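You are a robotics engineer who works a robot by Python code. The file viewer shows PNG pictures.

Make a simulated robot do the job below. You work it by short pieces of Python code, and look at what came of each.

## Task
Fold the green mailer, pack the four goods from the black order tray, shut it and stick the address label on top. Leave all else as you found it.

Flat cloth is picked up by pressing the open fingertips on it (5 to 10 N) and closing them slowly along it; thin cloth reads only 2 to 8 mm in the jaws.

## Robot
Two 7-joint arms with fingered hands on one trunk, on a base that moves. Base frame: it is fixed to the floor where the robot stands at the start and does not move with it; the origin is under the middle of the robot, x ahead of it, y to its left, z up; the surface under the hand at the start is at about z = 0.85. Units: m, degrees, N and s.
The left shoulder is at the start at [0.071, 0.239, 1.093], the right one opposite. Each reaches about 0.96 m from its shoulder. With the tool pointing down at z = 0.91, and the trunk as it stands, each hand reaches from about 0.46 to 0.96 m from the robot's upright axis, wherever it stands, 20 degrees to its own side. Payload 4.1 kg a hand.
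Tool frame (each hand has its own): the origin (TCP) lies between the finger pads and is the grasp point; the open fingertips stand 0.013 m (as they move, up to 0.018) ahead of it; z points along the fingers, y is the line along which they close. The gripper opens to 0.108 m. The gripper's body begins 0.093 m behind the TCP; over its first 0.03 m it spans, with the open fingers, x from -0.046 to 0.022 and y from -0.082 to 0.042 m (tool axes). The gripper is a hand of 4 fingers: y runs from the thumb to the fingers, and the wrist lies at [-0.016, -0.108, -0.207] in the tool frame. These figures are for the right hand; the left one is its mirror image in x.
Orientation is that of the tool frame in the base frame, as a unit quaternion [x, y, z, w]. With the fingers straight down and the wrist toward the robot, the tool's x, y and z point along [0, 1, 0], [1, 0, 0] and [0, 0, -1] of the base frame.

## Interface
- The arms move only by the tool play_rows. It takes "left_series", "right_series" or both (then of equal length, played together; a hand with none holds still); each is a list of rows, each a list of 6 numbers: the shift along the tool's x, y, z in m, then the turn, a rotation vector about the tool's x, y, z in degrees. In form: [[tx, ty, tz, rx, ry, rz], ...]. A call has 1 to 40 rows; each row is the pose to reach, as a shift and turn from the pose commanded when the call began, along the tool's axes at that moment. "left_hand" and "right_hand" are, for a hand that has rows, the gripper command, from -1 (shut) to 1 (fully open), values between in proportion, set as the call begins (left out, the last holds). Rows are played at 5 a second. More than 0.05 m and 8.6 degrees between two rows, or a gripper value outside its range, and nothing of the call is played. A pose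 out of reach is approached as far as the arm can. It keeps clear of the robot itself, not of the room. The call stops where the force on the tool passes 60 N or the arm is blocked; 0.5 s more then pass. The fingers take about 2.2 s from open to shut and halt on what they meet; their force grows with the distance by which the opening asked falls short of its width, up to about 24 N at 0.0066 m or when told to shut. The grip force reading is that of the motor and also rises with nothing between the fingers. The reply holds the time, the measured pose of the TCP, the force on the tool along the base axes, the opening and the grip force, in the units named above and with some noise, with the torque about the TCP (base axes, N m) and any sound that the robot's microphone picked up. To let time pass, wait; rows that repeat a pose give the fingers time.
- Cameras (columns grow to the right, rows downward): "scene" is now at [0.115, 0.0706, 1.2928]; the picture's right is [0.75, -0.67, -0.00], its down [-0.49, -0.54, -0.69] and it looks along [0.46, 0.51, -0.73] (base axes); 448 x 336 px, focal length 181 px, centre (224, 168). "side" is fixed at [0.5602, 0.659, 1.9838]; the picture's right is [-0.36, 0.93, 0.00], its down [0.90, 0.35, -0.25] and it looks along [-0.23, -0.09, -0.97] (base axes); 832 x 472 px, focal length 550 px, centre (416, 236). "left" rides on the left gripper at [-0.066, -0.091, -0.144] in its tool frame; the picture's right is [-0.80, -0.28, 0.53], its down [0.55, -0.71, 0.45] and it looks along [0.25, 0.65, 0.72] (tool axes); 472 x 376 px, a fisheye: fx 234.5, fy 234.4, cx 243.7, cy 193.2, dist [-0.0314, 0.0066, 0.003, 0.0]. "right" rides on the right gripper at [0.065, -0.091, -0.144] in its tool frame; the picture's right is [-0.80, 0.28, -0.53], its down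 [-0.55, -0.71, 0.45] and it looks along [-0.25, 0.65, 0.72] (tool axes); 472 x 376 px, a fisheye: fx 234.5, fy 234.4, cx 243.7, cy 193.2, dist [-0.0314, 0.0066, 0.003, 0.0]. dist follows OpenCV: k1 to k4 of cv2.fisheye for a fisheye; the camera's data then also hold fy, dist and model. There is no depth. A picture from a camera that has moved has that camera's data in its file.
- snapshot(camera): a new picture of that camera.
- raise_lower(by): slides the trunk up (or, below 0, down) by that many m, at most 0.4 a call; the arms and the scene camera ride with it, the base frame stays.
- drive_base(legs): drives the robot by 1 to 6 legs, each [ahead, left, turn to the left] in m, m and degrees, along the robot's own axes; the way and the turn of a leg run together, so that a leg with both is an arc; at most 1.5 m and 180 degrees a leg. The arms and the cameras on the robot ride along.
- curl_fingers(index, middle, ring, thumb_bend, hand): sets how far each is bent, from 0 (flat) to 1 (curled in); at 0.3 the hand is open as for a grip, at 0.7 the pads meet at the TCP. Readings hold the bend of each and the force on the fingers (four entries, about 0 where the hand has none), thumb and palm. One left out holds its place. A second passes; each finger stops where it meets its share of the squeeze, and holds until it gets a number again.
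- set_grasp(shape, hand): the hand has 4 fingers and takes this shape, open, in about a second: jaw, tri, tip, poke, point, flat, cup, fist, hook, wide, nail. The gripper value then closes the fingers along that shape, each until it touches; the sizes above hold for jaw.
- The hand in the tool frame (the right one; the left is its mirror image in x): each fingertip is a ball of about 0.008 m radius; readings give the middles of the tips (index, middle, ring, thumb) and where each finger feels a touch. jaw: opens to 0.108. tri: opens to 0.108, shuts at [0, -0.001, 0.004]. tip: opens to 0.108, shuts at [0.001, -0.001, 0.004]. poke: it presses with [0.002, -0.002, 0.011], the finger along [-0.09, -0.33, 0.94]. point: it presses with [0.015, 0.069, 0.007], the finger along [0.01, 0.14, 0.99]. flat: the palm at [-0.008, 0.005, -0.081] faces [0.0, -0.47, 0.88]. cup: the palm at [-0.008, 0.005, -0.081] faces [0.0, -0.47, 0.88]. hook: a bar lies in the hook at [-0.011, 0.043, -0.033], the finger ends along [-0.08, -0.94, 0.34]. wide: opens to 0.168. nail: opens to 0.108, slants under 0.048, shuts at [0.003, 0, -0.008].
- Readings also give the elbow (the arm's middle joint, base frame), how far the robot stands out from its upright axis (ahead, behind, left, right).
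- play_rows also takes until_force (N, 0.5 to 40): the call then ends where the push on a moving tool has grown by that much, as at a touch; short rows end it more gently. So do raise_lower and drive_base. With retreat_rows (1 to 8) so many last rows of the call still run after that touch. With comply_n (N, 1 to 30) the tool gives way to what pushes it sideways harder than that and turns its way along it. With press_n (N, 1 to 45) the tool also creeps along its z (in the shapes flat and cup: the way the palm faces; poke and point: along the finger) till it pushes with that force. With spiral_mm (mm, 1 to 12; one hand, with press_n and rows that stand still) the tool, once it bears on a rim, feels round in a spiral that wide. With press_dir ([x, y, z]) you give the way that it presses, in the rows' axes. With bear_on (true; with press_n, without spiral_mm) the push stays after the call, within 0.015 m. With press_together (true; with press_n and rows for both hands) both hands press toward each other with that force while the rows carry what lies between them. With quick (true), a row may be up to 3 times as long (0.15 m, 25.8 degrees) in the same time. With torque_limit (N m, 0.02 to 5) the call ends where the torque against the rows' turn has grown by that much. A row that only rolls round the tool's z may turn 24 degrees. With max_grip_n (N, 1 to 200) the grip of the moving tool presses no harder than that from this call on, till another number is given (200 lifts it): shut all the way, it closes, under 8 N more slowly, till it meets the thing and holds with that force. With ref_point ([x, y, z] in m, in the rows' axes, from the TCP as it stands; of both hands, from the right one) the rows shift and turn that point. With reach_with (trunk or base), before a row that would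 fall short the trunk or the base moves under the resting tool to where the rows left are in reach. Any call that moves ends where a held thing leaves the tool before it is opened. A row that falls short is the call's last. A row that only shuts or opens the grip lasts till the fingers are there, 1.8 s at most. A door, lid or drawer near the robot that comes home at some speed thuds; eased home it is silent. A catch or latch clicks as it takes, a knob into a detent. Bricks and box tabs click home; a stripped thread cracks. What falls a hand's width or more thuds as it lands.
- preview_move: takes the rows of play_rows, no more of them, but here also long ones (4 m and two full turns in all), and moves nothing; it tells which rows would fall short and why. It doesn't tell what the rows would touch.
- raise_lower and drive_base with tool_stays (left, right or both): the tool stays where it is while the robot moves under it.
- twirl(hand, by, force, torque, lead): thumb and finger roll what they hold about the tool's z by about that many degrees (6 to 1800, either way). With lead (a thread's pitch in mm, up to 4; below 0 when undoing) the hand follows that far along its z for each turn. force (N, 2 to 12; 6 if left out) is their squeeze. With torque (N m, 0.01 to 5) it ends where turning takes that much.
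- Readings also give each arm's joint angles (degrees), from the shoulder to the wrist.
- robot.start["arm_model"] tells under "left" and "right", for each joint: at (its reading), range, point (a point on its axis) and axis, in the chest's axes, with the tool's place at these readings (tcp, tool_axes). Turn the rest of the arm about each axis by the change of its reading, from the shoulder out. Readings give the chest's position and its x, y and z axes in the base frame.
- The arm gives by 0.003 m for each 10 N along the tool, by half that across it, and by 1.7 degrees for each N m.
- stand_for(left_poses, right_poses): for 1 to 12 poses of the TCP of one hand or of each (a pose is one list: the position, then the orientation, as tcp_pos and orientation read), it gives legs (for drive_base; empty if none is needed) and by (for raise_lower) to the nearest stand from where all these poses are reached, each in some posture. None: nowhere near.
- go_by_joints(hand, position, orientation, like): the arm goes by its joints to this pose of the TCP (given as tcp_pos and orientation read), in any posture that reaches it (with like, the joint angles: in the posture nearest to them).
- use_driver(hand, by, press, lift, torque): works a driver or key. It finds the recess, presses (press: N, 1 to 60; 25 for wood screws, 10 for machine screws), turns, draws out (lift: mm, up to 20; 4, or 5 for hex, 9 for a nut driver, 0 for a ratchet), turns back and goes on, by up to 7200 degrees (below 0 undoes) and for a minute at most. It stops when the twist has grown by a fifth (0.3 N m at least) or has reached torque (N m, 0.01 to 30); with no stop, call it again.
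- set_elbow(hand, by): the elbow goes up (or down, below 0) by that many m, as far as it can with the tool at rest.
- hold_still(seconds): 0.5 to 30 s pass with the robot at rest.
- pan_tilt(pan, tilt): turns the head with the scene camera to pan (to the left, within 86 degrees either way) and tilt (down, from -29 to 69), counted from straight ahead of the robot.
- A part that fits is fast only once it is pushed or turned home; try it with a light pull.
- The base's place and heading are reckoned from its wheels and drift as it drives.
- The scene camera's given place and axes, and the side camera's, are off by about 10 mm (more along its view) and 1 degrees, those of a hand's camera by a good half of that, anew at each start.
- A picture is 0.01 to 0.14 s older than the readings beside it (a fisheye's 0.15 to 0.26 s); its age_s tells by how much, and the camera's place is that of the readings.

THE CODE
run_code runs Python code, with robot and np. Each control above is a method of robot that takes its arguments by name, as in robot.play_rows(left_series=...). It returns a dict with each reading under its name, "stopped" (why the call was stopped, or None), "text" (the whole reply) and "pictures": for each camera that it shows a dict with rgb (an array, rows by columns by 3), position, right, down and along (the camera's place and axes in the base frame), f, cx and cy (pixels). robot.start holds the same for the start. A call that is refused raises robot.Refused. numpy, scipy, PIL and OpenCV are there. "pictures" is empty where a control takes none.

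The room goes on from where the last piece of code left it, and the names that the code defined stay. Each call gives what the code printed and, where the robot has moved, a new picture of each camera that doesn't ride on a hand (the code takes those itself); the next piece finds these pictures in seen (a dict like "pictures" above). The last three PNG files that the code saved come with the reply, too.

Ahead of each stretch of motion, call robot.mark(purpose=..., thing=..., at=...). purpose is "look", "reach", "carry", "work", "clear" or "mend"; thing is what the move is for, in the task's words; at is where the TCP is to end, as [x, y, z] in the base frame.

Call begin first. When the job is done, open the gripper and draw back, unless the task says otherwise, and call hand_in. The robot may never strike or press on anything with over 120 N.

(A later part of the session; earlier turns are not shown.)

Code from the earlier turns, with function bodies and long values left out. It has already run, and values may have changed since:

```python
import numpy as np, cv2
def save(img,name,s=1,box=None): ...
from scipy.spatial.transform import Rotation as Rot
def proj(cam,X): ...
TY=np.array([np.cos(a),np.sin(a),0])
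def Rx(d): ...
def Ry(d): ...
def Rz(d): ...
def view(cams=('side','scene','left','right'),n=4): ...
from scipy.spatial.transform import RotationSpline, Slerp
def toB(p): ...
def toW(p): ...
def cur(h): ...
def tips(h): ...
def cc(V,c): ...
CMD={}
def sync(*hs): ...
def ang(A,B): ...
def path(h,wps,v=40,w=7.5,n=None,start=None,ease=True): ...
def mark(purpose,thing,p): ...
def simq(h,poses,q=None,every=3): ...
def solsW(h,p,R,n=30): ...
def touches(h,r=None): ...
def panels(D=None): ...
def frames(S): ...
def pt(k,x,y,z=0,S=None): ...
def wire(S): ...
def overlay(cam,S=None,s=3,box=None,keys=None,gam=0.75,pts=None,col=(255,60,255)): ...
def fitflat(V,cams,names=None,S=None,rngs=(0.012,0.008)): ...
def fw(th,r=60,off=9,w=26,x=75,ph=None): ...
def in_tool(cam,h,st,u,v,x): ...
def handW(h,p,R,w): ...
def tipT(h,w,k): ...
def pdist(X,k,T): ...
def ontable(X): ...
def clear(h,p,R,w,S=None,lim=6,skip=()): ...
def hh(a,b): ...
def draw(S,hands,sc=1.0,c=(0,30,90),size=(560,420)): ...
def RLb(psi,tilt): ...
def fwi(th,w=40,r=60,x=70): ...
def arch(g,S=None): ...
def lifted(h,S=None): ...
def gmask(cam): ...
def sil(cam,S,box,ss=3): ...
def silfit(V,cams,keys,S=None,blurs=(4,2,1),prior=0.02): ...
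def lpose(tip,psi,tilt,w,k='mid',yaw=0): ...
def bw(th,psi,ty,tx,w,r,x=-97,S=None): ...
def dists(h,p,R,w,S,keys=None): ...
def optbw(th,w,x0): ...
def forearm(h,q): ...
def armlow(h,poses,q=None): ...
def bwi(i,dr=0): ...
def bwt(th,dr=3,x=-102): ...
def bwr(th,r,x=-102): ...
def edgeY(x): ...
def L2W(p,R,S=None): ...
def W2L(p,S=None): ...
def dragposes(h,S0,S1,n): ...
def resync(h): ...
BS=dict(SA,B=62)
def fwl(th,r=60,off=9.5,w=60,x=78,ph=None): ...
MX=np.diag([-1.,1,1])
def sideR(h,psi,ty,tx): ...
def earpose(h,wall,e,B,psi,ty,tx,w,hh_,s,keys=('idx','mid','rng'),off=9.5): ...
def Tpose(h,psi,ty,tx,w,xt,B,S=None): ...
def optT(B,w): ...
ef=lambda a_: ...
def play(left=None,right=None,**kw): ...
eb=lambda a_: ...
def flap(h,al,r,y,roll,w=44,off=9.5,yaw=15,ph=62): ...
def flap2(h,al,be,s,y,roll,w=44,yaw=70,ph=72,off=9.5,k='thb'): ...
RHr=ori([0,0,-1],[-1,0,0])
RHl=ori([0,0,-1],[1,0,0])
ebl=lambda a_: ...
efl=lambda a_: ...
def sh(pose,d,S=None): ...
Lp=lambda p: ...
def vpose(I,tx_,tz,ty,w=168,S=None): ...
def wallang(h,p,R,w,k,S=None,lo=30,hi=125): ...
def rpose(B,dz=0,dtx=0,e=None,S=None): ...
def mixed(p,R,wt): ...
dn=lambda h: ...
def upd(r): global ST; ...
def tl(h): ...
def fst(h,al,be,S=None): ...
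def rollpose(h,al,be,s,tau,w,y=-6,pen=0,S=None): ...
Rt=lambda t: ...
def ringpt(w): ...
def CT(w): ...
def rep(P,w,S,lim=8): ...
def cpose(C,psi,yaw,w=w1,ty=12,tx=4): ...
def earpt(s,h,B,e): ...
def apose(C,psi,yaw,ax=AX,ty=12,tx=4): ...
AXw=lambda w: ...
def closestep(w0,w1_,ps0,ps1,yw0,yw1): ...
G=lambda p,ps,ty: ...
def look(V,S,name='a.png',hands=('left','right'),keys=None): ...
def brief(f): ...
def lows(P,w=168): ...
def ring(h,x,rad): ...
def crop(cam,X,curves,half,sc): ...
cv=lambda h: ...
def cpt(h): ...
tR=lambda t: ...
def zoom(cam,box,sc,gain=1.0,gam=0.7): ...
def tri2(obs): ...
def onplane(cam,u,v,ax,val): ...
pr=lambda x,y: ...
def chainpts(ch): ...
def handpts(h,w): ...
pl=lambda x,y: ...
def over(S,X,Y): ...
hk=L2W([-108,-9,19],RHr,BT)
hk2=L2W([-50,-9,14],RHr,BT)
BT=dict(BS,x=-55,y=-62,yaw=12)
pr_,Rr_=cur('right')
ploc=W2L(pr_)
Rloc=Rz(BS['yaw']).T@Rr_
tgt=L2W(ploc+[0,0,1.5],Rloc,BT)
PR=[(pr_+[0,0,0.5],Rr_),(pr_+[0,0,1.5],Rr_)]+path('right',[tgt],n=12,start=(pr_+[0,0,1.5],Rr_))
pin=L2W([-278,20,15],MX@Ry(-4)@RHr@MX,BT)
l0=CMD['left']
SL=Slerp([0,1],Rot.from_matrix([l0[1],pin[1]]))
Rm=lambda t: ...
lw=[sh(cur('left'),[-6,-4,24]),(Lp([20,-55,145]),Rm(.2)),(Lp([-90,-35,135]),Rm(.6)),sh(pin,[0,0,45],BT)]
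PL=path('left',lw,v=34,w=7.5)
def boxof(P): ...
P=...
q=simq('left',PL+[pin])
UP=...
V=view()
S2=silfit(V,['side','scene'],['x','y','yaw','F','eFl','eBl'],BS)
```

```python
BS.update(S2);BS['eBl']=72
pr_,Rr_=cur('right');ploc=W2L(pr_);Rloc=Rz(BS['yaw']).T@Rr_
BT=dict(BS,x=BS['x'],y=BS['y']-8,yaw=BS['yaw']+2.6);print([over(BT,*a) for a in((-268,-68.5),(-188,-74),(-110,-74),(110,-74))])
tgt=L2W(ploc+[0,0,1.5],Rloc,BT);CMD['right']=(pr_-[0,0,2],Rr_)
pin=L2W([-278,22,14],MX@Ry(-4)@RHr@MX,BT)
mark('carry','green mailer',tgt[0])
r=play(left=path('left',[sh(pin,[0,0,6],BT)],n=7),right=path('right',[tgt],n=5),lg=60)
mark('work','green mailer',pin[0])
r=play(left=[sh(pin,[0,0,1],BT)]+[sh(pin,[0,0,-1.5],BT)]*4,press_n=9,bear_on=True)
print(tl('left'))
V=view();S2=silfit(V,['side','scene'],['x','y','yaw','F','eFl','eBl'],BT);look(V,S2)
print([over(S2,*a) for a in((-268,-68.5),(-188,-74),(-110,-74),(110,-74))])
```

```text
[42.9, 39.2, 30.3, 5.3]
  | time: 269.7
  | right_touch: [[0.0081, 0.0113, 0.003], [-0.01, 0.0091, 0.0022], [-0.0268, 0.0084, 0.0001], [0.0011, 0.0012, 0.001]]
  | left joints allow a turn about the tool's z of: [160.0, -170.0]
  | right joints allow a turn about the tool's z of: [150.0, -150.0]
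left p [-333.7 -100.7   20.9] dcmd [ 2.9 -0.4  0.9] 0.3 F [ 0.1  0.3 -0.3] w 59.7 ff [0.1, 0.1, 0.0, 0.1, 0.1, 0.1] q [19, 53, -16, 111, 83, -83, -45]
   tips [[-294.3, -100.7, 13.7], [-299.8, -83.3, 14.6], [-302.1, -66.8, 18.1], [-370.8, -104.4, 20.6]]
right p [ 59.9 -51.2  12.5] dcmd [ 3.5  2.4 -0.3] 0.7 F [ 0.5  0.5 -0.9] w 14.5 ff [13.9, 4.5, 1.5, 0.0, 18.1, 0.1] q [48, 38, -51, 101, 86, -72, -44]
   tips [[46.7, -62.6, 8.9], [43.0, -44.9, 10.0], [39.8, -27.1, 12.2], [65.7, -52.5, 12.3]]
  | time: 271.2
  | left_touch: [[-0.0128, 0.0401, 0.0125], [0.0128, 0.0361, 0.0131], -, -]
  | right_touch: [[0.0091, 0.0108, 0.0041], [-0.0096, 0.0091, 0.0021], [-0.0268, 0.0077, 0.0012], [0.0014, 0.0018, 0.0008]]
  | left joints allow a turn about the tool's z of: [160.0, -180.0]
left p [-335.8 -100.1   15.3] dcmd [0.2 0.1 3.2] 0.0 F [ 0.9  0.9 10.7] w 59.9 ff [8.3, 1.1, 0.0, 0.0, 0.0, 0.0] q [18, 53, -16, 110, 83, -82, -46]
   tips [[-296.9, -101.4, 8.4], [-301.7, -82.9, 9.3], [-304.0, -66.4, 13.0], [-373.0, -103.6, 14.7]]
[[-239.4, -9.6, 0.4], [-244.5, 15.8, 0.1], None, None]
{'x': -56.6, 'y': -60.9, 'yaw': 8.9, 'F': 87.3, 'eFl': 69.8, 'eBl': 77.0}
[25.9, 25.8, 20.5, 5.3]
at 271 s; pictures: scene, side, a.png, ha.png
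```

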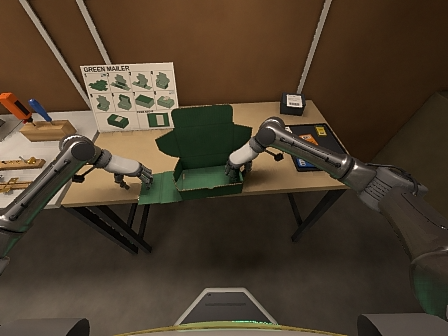

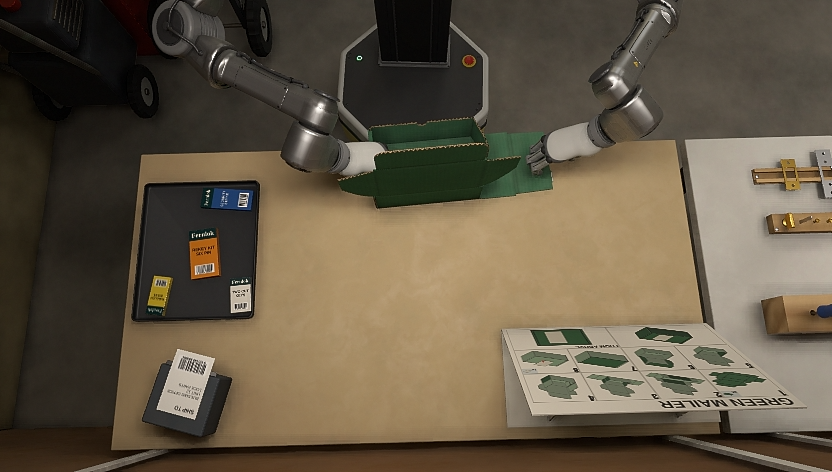

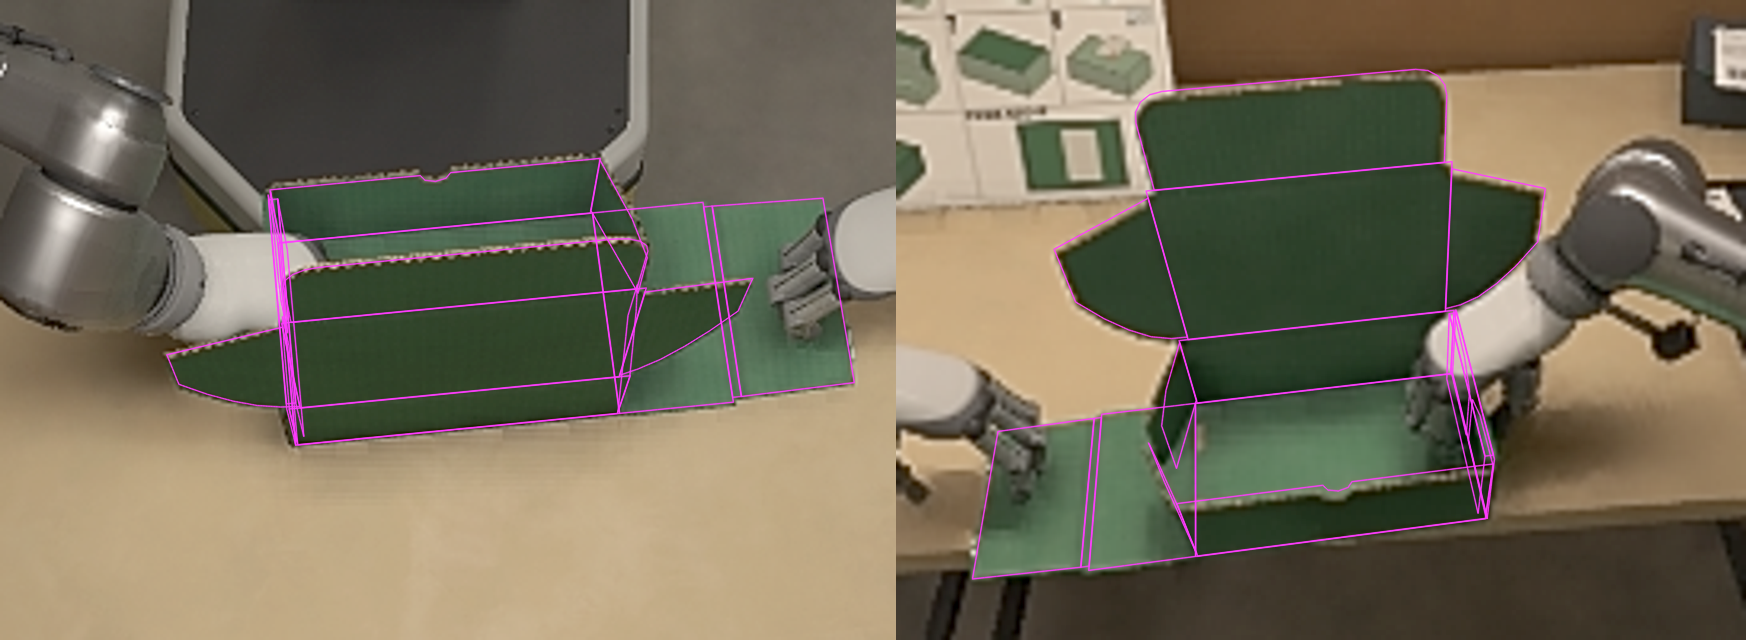

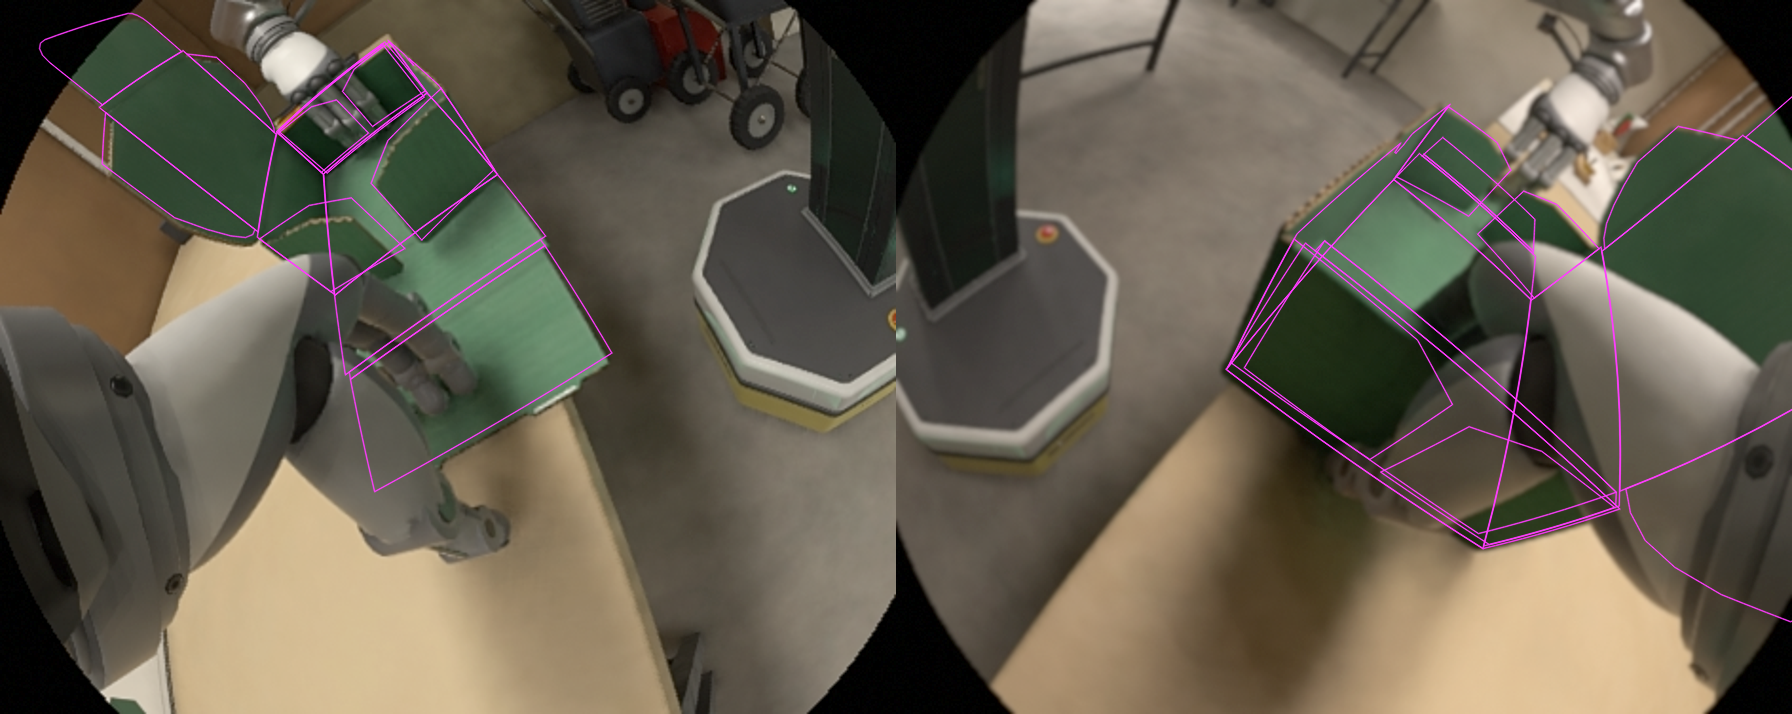

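```python
BS.update(S2);BS['eBl']=70
BT=dict(BS,y=BS['y']-5,yaw=BS['yaw']+2.6)
r0=cur('right');CMD['right']=r0
c=L2W([111,-9,15],RHr,BT)
PR=path('right',[c],n=4,ease=False)+path('right',[L2W([110,-9,75],RHr,BT),L2W([70,-9,118],RHr,BT),L2W([-60,-9,122],RHr,BT),L2W([-111,-9,100],RHr,BT)],v=34,start=c)
PL=path('left',[sh(CMD['left'],[0,-17,0])],n=4,ease=False)
for P in PR: print(W2L(P[0],BT).round(),clear('right',*P,60,BT,10))
mark('reach','green mailer',PR[-1][0])
r=play(left=PL,right=PR,rg=60)
V=view();S2=silfit(V,['side','scene'],['x','y','yaw','F','B','eFl','eBl'],BT);look(V,S2)
print([over(S2,*a) for a in((-268,-68.5),(-188,-74),(-110,-74),(110,-74))])
```

```text
[115.  -9.  13.] ['base:midT -1', 'sr:palm00 10', 'ir:palm00 10', 'table:midT 1']
[114.  -9.  14.] ['base:midT -0', 'table:midT 1']
[112.  -9.  14.] ['base:midT 1', 'table:midT 2']
[111.  -9.  15.] ['base:idxT 1', 'table:idxT 3']
[111.  -9.  33.] []
[110.  -9.  65.] []
[102.  -9.  95.] []
[ 78.  -9. 116.] []
[ 46.  -9. 120.] []
[ 14.  -9. 121.] []
[-18.  -9. 122.] []
[-50.  -9. 122.] []
[-82.  -9. 117.] []
[-103.   -9.  105.] []
[-111.   -9.  100.] []
  | time: 274.6
  | left_touch: [[-0.0132, 0.0387, 0.0116], [0.011, 0.0367, 0.0127], -, -]
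  | left joints allow a turn about the tool's z of: [120.0, -140.0]
  | right joints allow a turn about the tool's z of: [110.0, -160.0]
left p [-333.8 -116.    15.1] dcmd [-0.4  1.   3. ] 0.2 F [1.4 0.6 7.8] w 59.8 ff [4.3, 3.7, 0.0, 0.0, 0.1, 0.0] q [16, 54, -15, 114, 83, -82, -45]
   tips [[-296.6, -117.5, 9.0], [-298.9, -98.9, 9.1], [-302.0, -82.3, 12.7], [-372.4, -119.4, 14.0]]
right p [-162.5  -98.4  100.2] dcmd [ 1.1 -1.6  0.2] 0.4 F [0.2 0.4 0. ] w 59.9 ff [0.1, 0.0, 0.0, 0.0, 0.0, 0.0] q [62, 17, -57, 99, 76, -71, -17]
   tips [[-197.6, -115.5, 96.3], [-201.9, -96.2, 95.6], [-205.1, -79.0, 100.1], [-126.0, -87.3, 96.8]]
{'x': -57.8, 'y': -63.7, 'yaw': 11.6, 'F': 86.5, 'B': 91.4, 'eFl': 69.8, 'eBl': 74.9}
[40.8, 37.0, 28.0, 2.6]
at 275 s; pictures: scene, side, a.png, ha.png
```

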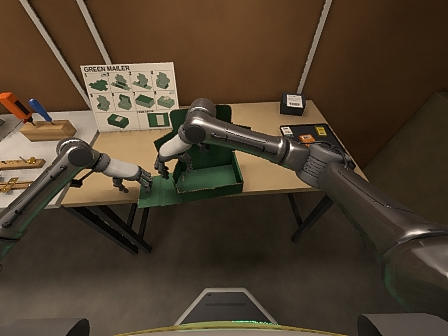

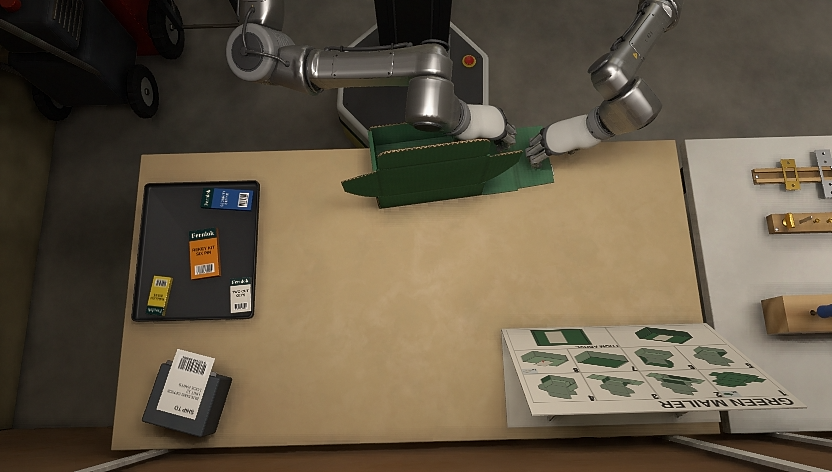

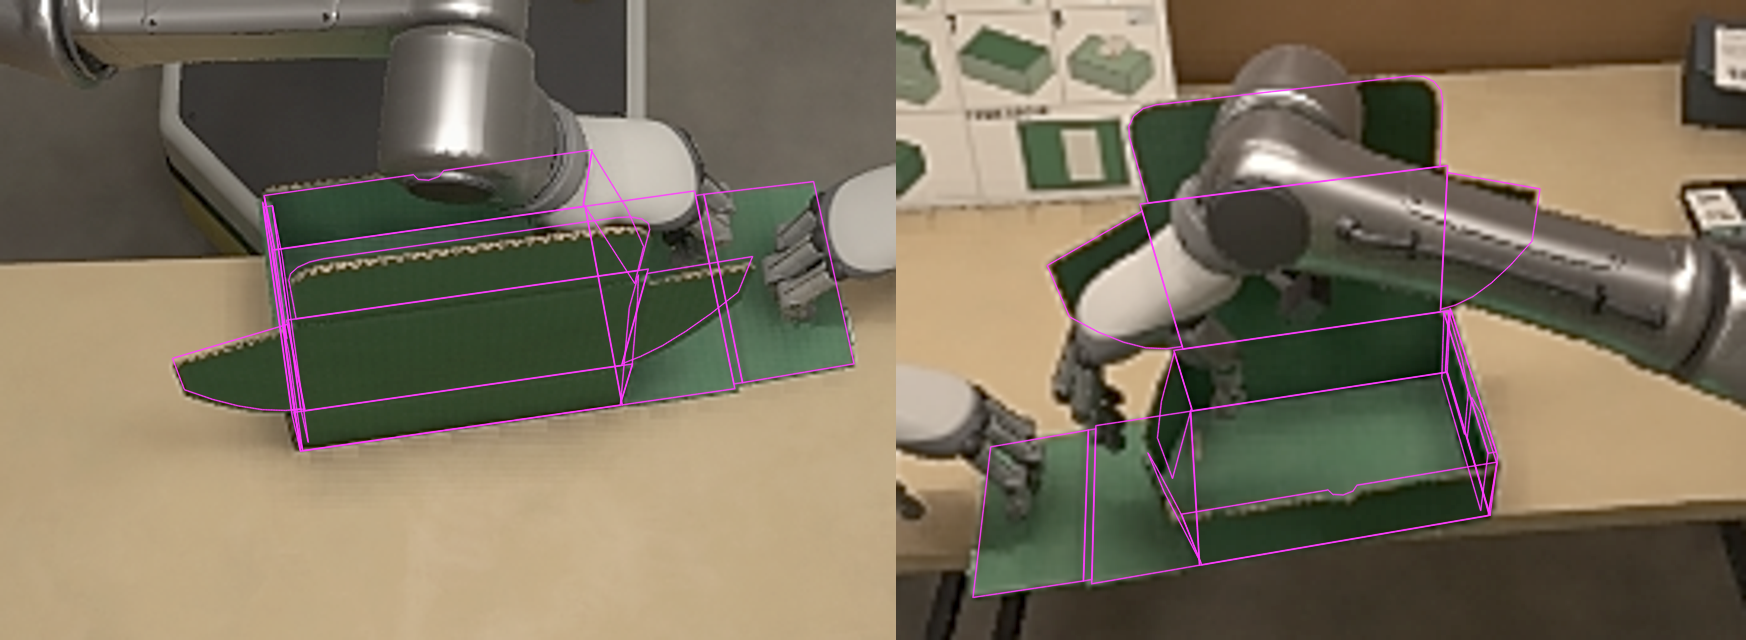

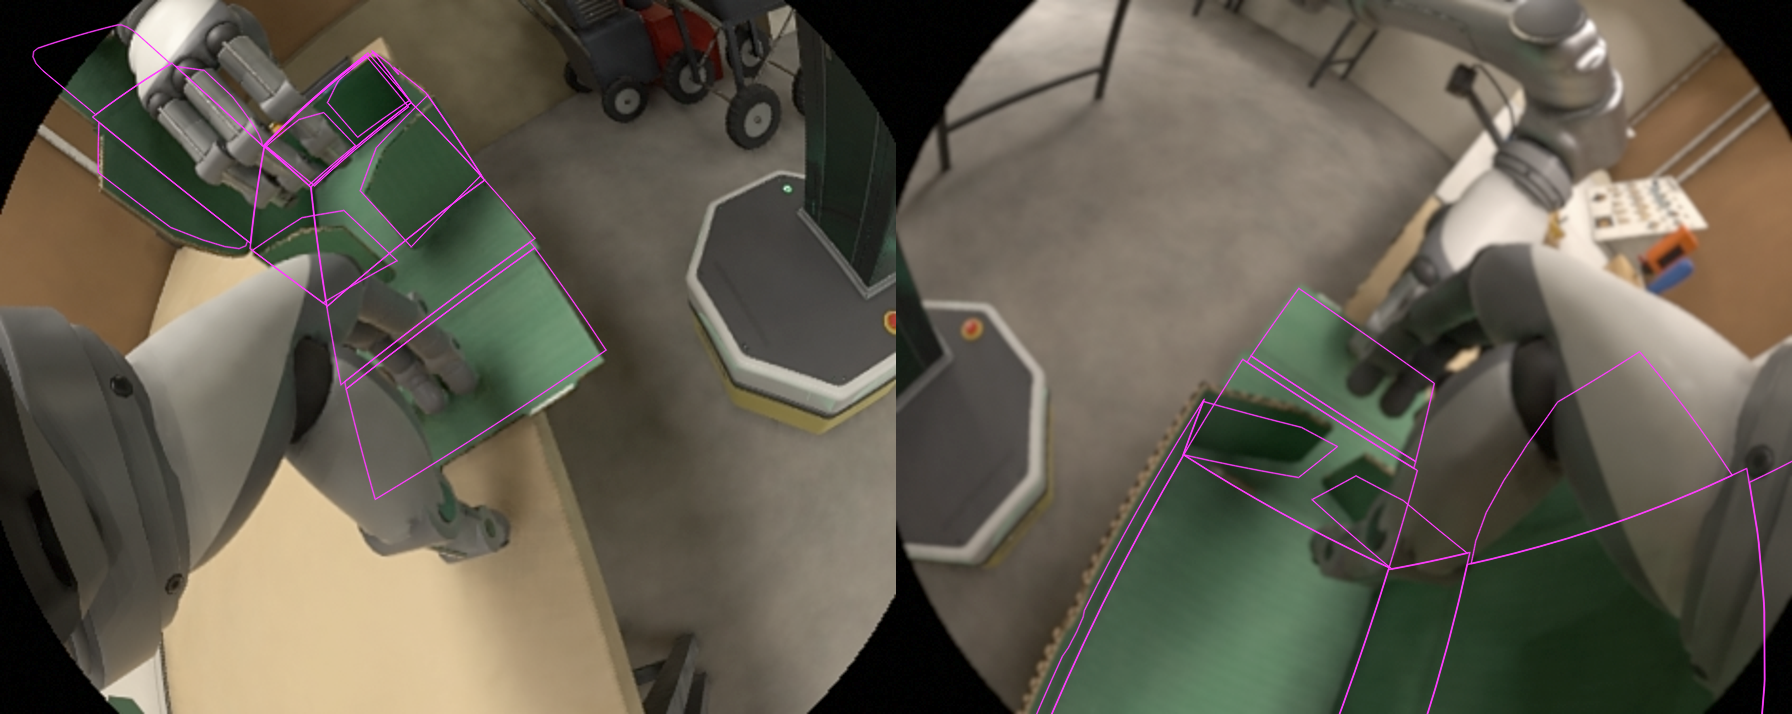

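```python
BS.update(S2);BS.update(B=90,F=85)
cl,cr=cc(V,'left'),cc(V,'right')
save(np.hstack([zoom(cr,(140,180,300,300),6,1.6),zoom(cl,(120,45,280,165),6,1.6)]),'z.png')
for n,q,z in(('Ftop',(228,225),61),('Fbot',(207,247),7),('Btop',(247,241),61),('Bbot',(224,253),5),('Fcorner',(160,203),77)): print(n,onplane(cr,*q,2,z))
```

```text
Ftop [-141.9  -18.6   61. ]
Fbot [-135.5  -15.1    7. ]
Btop [-137.7    5.7   61. ]
Bbot [-140.9    7.2    5. ]
Fcorner [-113.9  -83.1   77. ]
at 275 s; pictures: z.png
```

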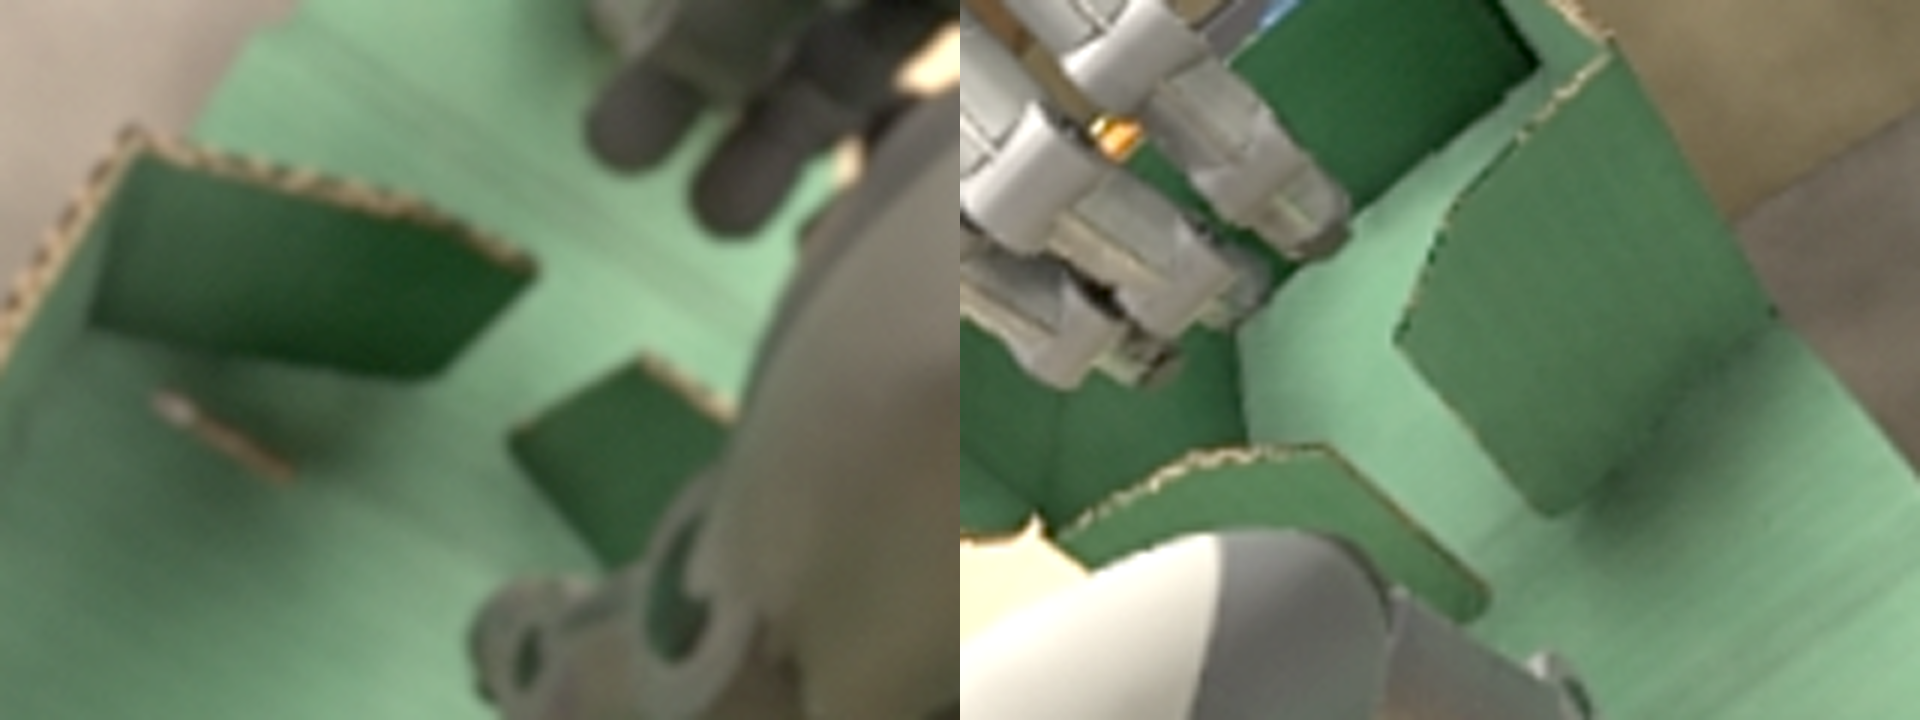

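```python
Pq=lambda x,z:L2W([x,-14,z],RHr)
PR=path('right',[Pq(-121,82),Pq(-121,32),Pq(-112,19),Pq(-70,18),Pq(-55,16)],v=22)
mark('work','green mailer',PR[-1][0])
r=play(right=PR);print(tl('right'),tl('left'))
if not r['stopped']:
    r=play(right=[Pq(-55,12),Pq(-55,10)]+[Pq(-55,9)]*3,press_n=16,bear_on=True);print(tl('right'))
V=view();S2=silfit(V,['side','scene'],['x','y','yaw'],dict(BS,eFl=113,eBl=113));look(V,S2)
```

```text
| time: 276.9
  | left_touch: [[-0.0129, 0.0394, 0.0119], [0.0118, 0.0368, 0.0116], -, -]
  | right_touch: [[0.0113, 0.0318, 0.0035], -, [-0.0305, 0.0328, 0.0], -]
  | right joints allow a turn about the tool's z of: [130.0, -160.0]
right p [-108.8  -87.8   15.7] dcmd [ 0.   0.6 -0.3] 0.4 F [-2.1 -0.5  0.6] w 60.4 ff [0.6, 0.1, 0.5, 0.1, 0.0, 0.1] q [54, 21, -60, 98, 73, -66, -26]
   tips [[-143.9, -104.9, 11.8], [-148.2, -85.6, 11.3], [-153.0, -68.4, 15.3], [-72.3, -76.7, 12.3]]
[[-86.6, -24.7, 12.1], None, [-87.7, 17.1, 15.8], None] [[-243.1, -9.1, 0.7], [-245.4, 15.6, 1.3], None, None]
  | time: 278.4
  | left_touch: [[-0.0136, 0.0401, 0.013], [0.0116, 0.0366, 0.0134], -, -]
  | right_touch: [[0.0126, 0.0378, 0.0121], [-0.0129, 0.0367, 0.0132], [-0.0293, 0.0325, 0.0003], [-0.0002, -0.0426, 0.0113]]
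  | right joints allow a turn about the tool's z of: [130.0, -160.0]
right p [-111.   -88.1   14. ] dcmd [0.1 0.1 5.3] 0.0 F [ 0.8  0.6 17.6] w 59.8 ff [3.8, 4.1, 0.5, 0.0, 9.5, 0.0] q [54, 21, -60, 97, 74, -66, -26]
   tips [[-145.5, -104.1, 10.4], [-149.8, -87.7, 9.6], [-153.3, -69.8, 14.1], [-74.5, -77.0, 10.3]]
[[-94.9, -25.7, 2.1], [-93.8, -0.3, 1.0], [-89.5, 16.1, 13.9], [-14.5, -12.9, 2.4]]
{'x': -58.0, 'y': -64.6, 'yaw': 11.4}
at 278 s; pictures: scene, side, a.png, ha.png
```

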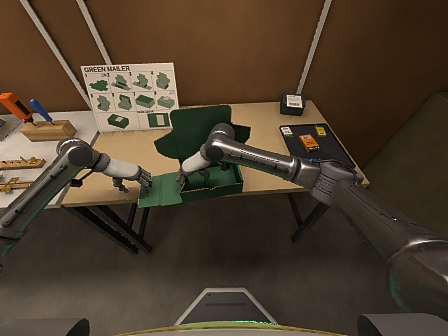

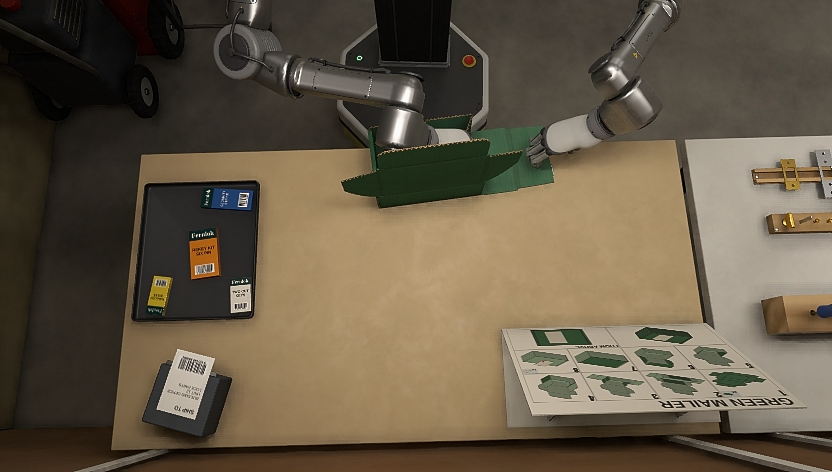

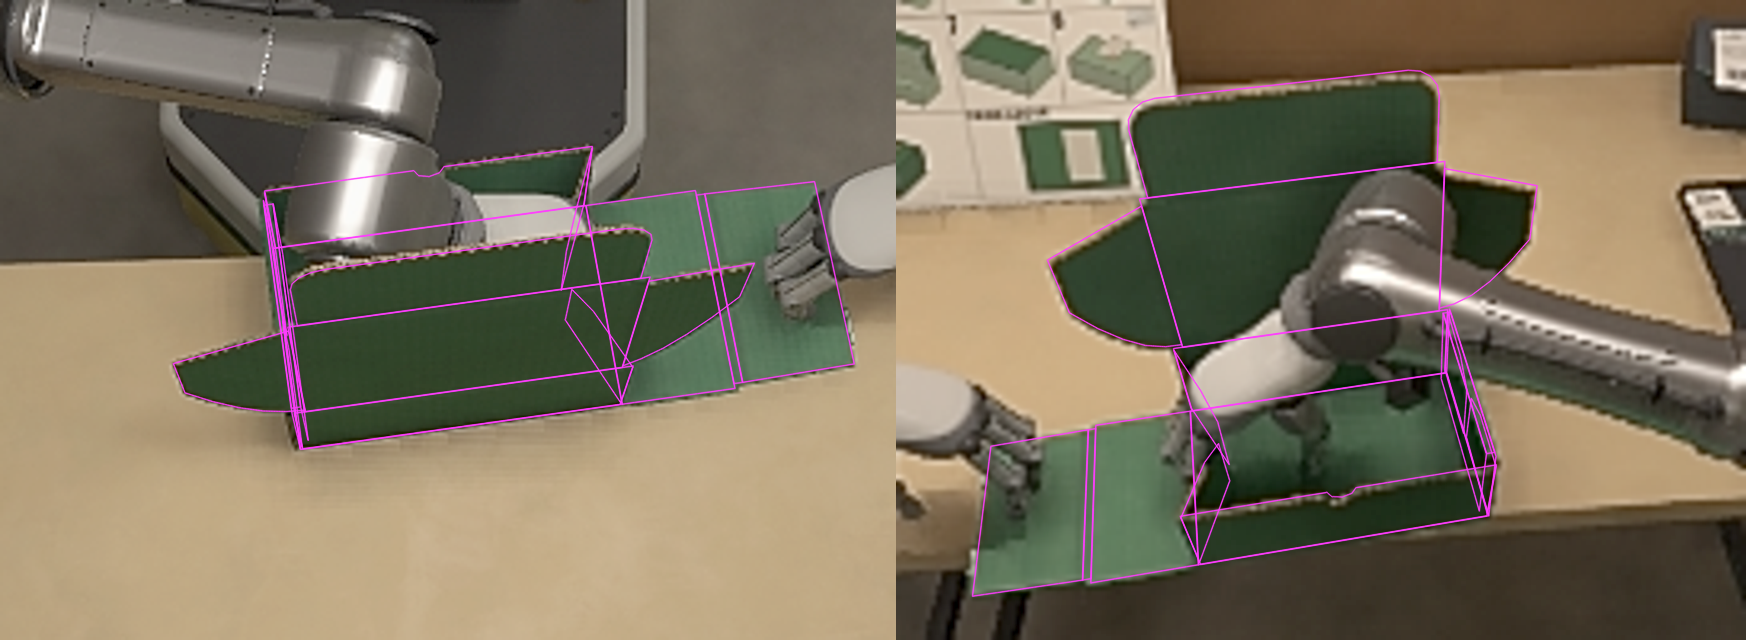

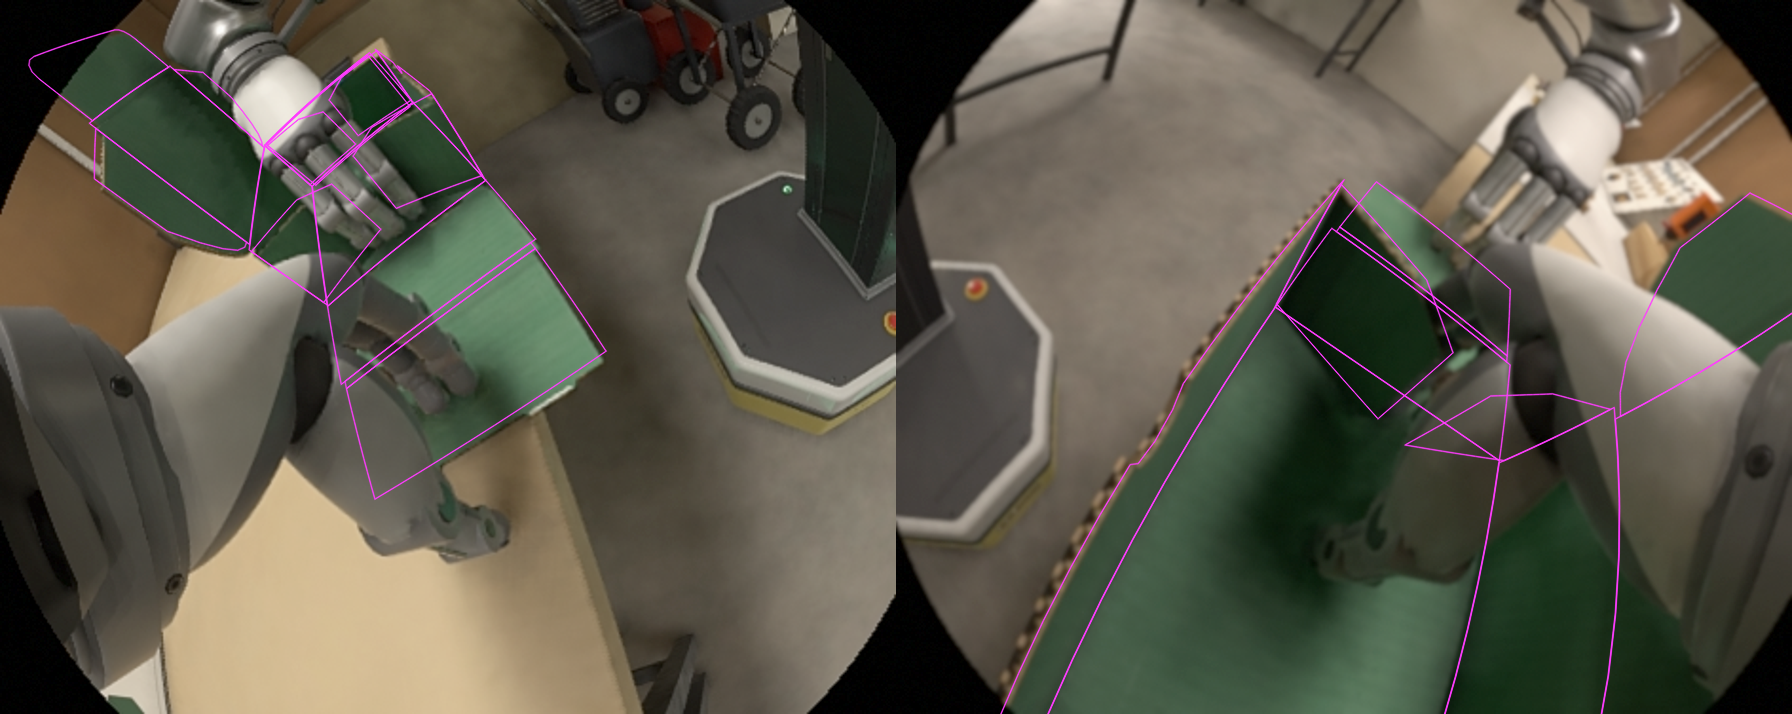

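```python
BS.update(S2)
S3=silfit(V,['side','scene'],['B','L','T','wl','wr'],BS)
cs,cn,cl,cr=[cc(V,k) for k in('side','scene','left','right')]
c=proj(cs,toB(Lp([-130,70,180]))).astype(int);d=proj(cn,toB(Lp([-130,70,180]))).astype(int);print(c,d)
save(np.hstack([zoom(cs,(c[0]-35,c[1]-35,c[0]+35,c[1]+35),9,1.2),zoom(cn,(d[0]-21,d[1]-21,d[0]+21,d[1]+21),15,1.2),zoom(cl,(30,20,156,146),5,1.2)]),'z.png')
```

```text
{'B': 92.8, 'L': -3.0, 'T': 10.1, 'wl': 5.5, 'wr': -4.5}
[501 160] [166 140]
at 278 s; pictures: z.png
```

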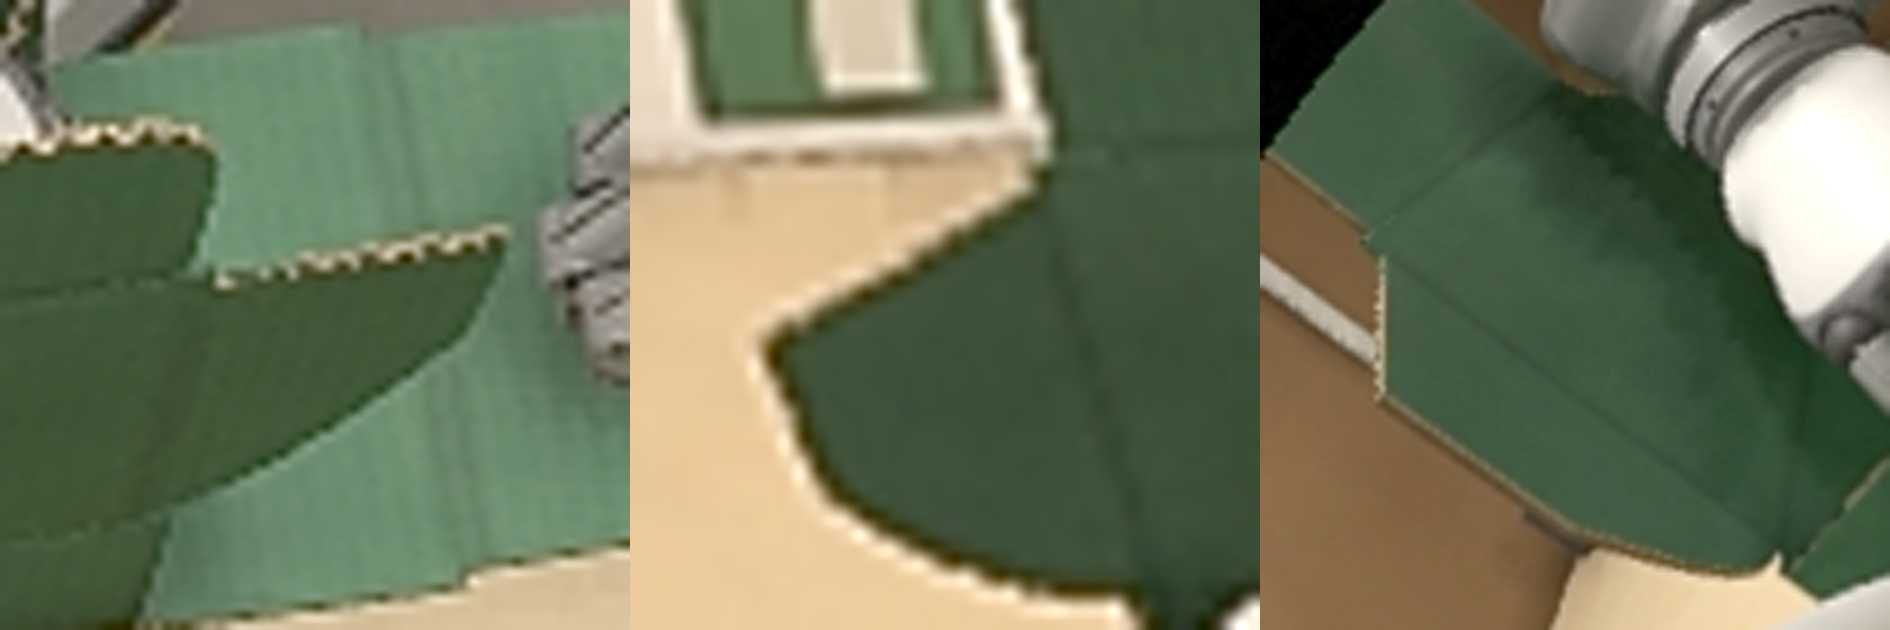

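```python
ps=lambda x,y:(c[0]-35+(x+.5)/9-.5,c[1]-35+(y+.5)/9-.5)
pn=lambda x,y:(d[0]-21+(x-630+.5)/15-.5,d[1]-21+(y+.5)/15-.5)
pl=lambda x,y:(30+(x-1260+.5)/5-.5,20+(y+.5)/5-.5)
for n,a,b,e in(('wing top in',(218,283),(1047,185),(1383,258)),('wing top out',(508,235),(765,345),(1380,398)),('wing low out',(468,330),(825,495),(1548,525)),('wing root',(172,510),(1125,597),(1775,562))):
    X,er=tri2([(cs,*ps(*a)),(cn,*pn(*b)),(cl,*pl(*e))]);print(n,W2L(X).round(1),er)
print(W2L(toW(cl['position'])))
```

```text
wing top in [-102.5   72.6  211.8] [1.1, 0.6, 1.6]
wing top out [-169.5   61.3  187.1] [1.0, 0.4, 1.9]
wing low out [-169.5   62.7  141. ] [0.7, 0.1, 1.4]
wing root [-110.8   72.9   78.5] [0.9, 0.7, 1.4]
[-371.77793982  -61.51596246  172.22965844]
at 278 s; pictures: none, as the robot has not moved
```

```python
BS.update(wl=9.5,L=0.5,B=90,F=83.5,eFl=113,eBl=113)
Rw=Rx(16)@RHl;rg_=tipT('left',60,'rng')
Pw=lambda X,Y,Z:L2W(np.array([X,Y,Z])-Rw@rg_,Rw)
CMD['left']=cur('left')
P1=path('left',[sh(CMD['left'],[6,0,40]),Pw(-175,35,140),Pw(-142,50,170)],v=36)
P2=path('left',[Pw(-140,72,170)],n=4,start=P1[-1],ease=False)
for P in P1+P2: print(W2L(P[0]).round(),clear('left',*P,60,BS,10),hh((*P,60),(*cur('right'),60)))
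mark('work','green mailer',P2[-1][0])
r=play(left=P1[:-1]+P2);print(tl('left'),[W2L(t).round(1) for t in tips('left')])
V=view();S3=silfit(V,['side','scene'],['B','F'],dict(BS,B=85));look(V,S3)
```

```text
[-279.    4.   34.] [] mid0-mid0 88
[-271.    4.   66.] [] mid1-mid0 90
[-252.    5.   94.] [] mid1-mid0 83
[-228.    6.  117.] [] mid1-mid0 73
[-205.   11.  141.] [] idxT-mid0 65
[-187.   20.  157.] [] idxT-mid0 60
[-180.   24.  162.] ['wl:rngT 7'] idxT-palm20 58
[-180.   29.  162.] ['wl:rngT 2'] idxT-palm20 57
[-179.   35.  162.] ['wl:rngT -3'] idxT-palm20 57
[-179.   40.  162.] ['wl:rngT -9'] idxT-palm20 58
[-178.   46.  162.] ['wl:rng1 -10'] idxT-palm20 58
  | time: 280.9
  | left_touch: [-, -, [0.0338, 0.0372, 0.0025], -]
  | right_touch: [[0.0133, 0.0376, 0.0112], [-0.0145, 0.0328, 0.0136], [-0.0302, 0.0311, -0.0004], [0.0, -0.0415, 0.0118]]
  | left joints allow a turn about the tool's z of: [190.0, -150.0]
left p [-240.9  -55.1  158.3] dcmd [ 0.6  0.  -4.1] 0.7 F [ 0.8  0.5 -0.4] w 60.2 ff [0.0, 0.1, 0.5, 0.0, 0.1, 0.1] q [30, 52, -16, 126, 75, -82, -30]
   tips [[-202.5, -54.1, 151.4], [-206.2, -37.0, 157.0], [-209.9, -21.3, 165.9], [-279.4, -57.9, 156.4]]
[None, None, [-140.2, 78.9, 164.6], None] [array([-139.6,   38.8,  151.4]), array([-139.8,   56.4,  157. ]), array([-140.4,   72.5,  165.9]), array([-215.7,   50.3,  156.4])]
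{'B': 86.7, 'F': 87.4}
at 281 s; pictures: scene, side, a.png, ha.png
```

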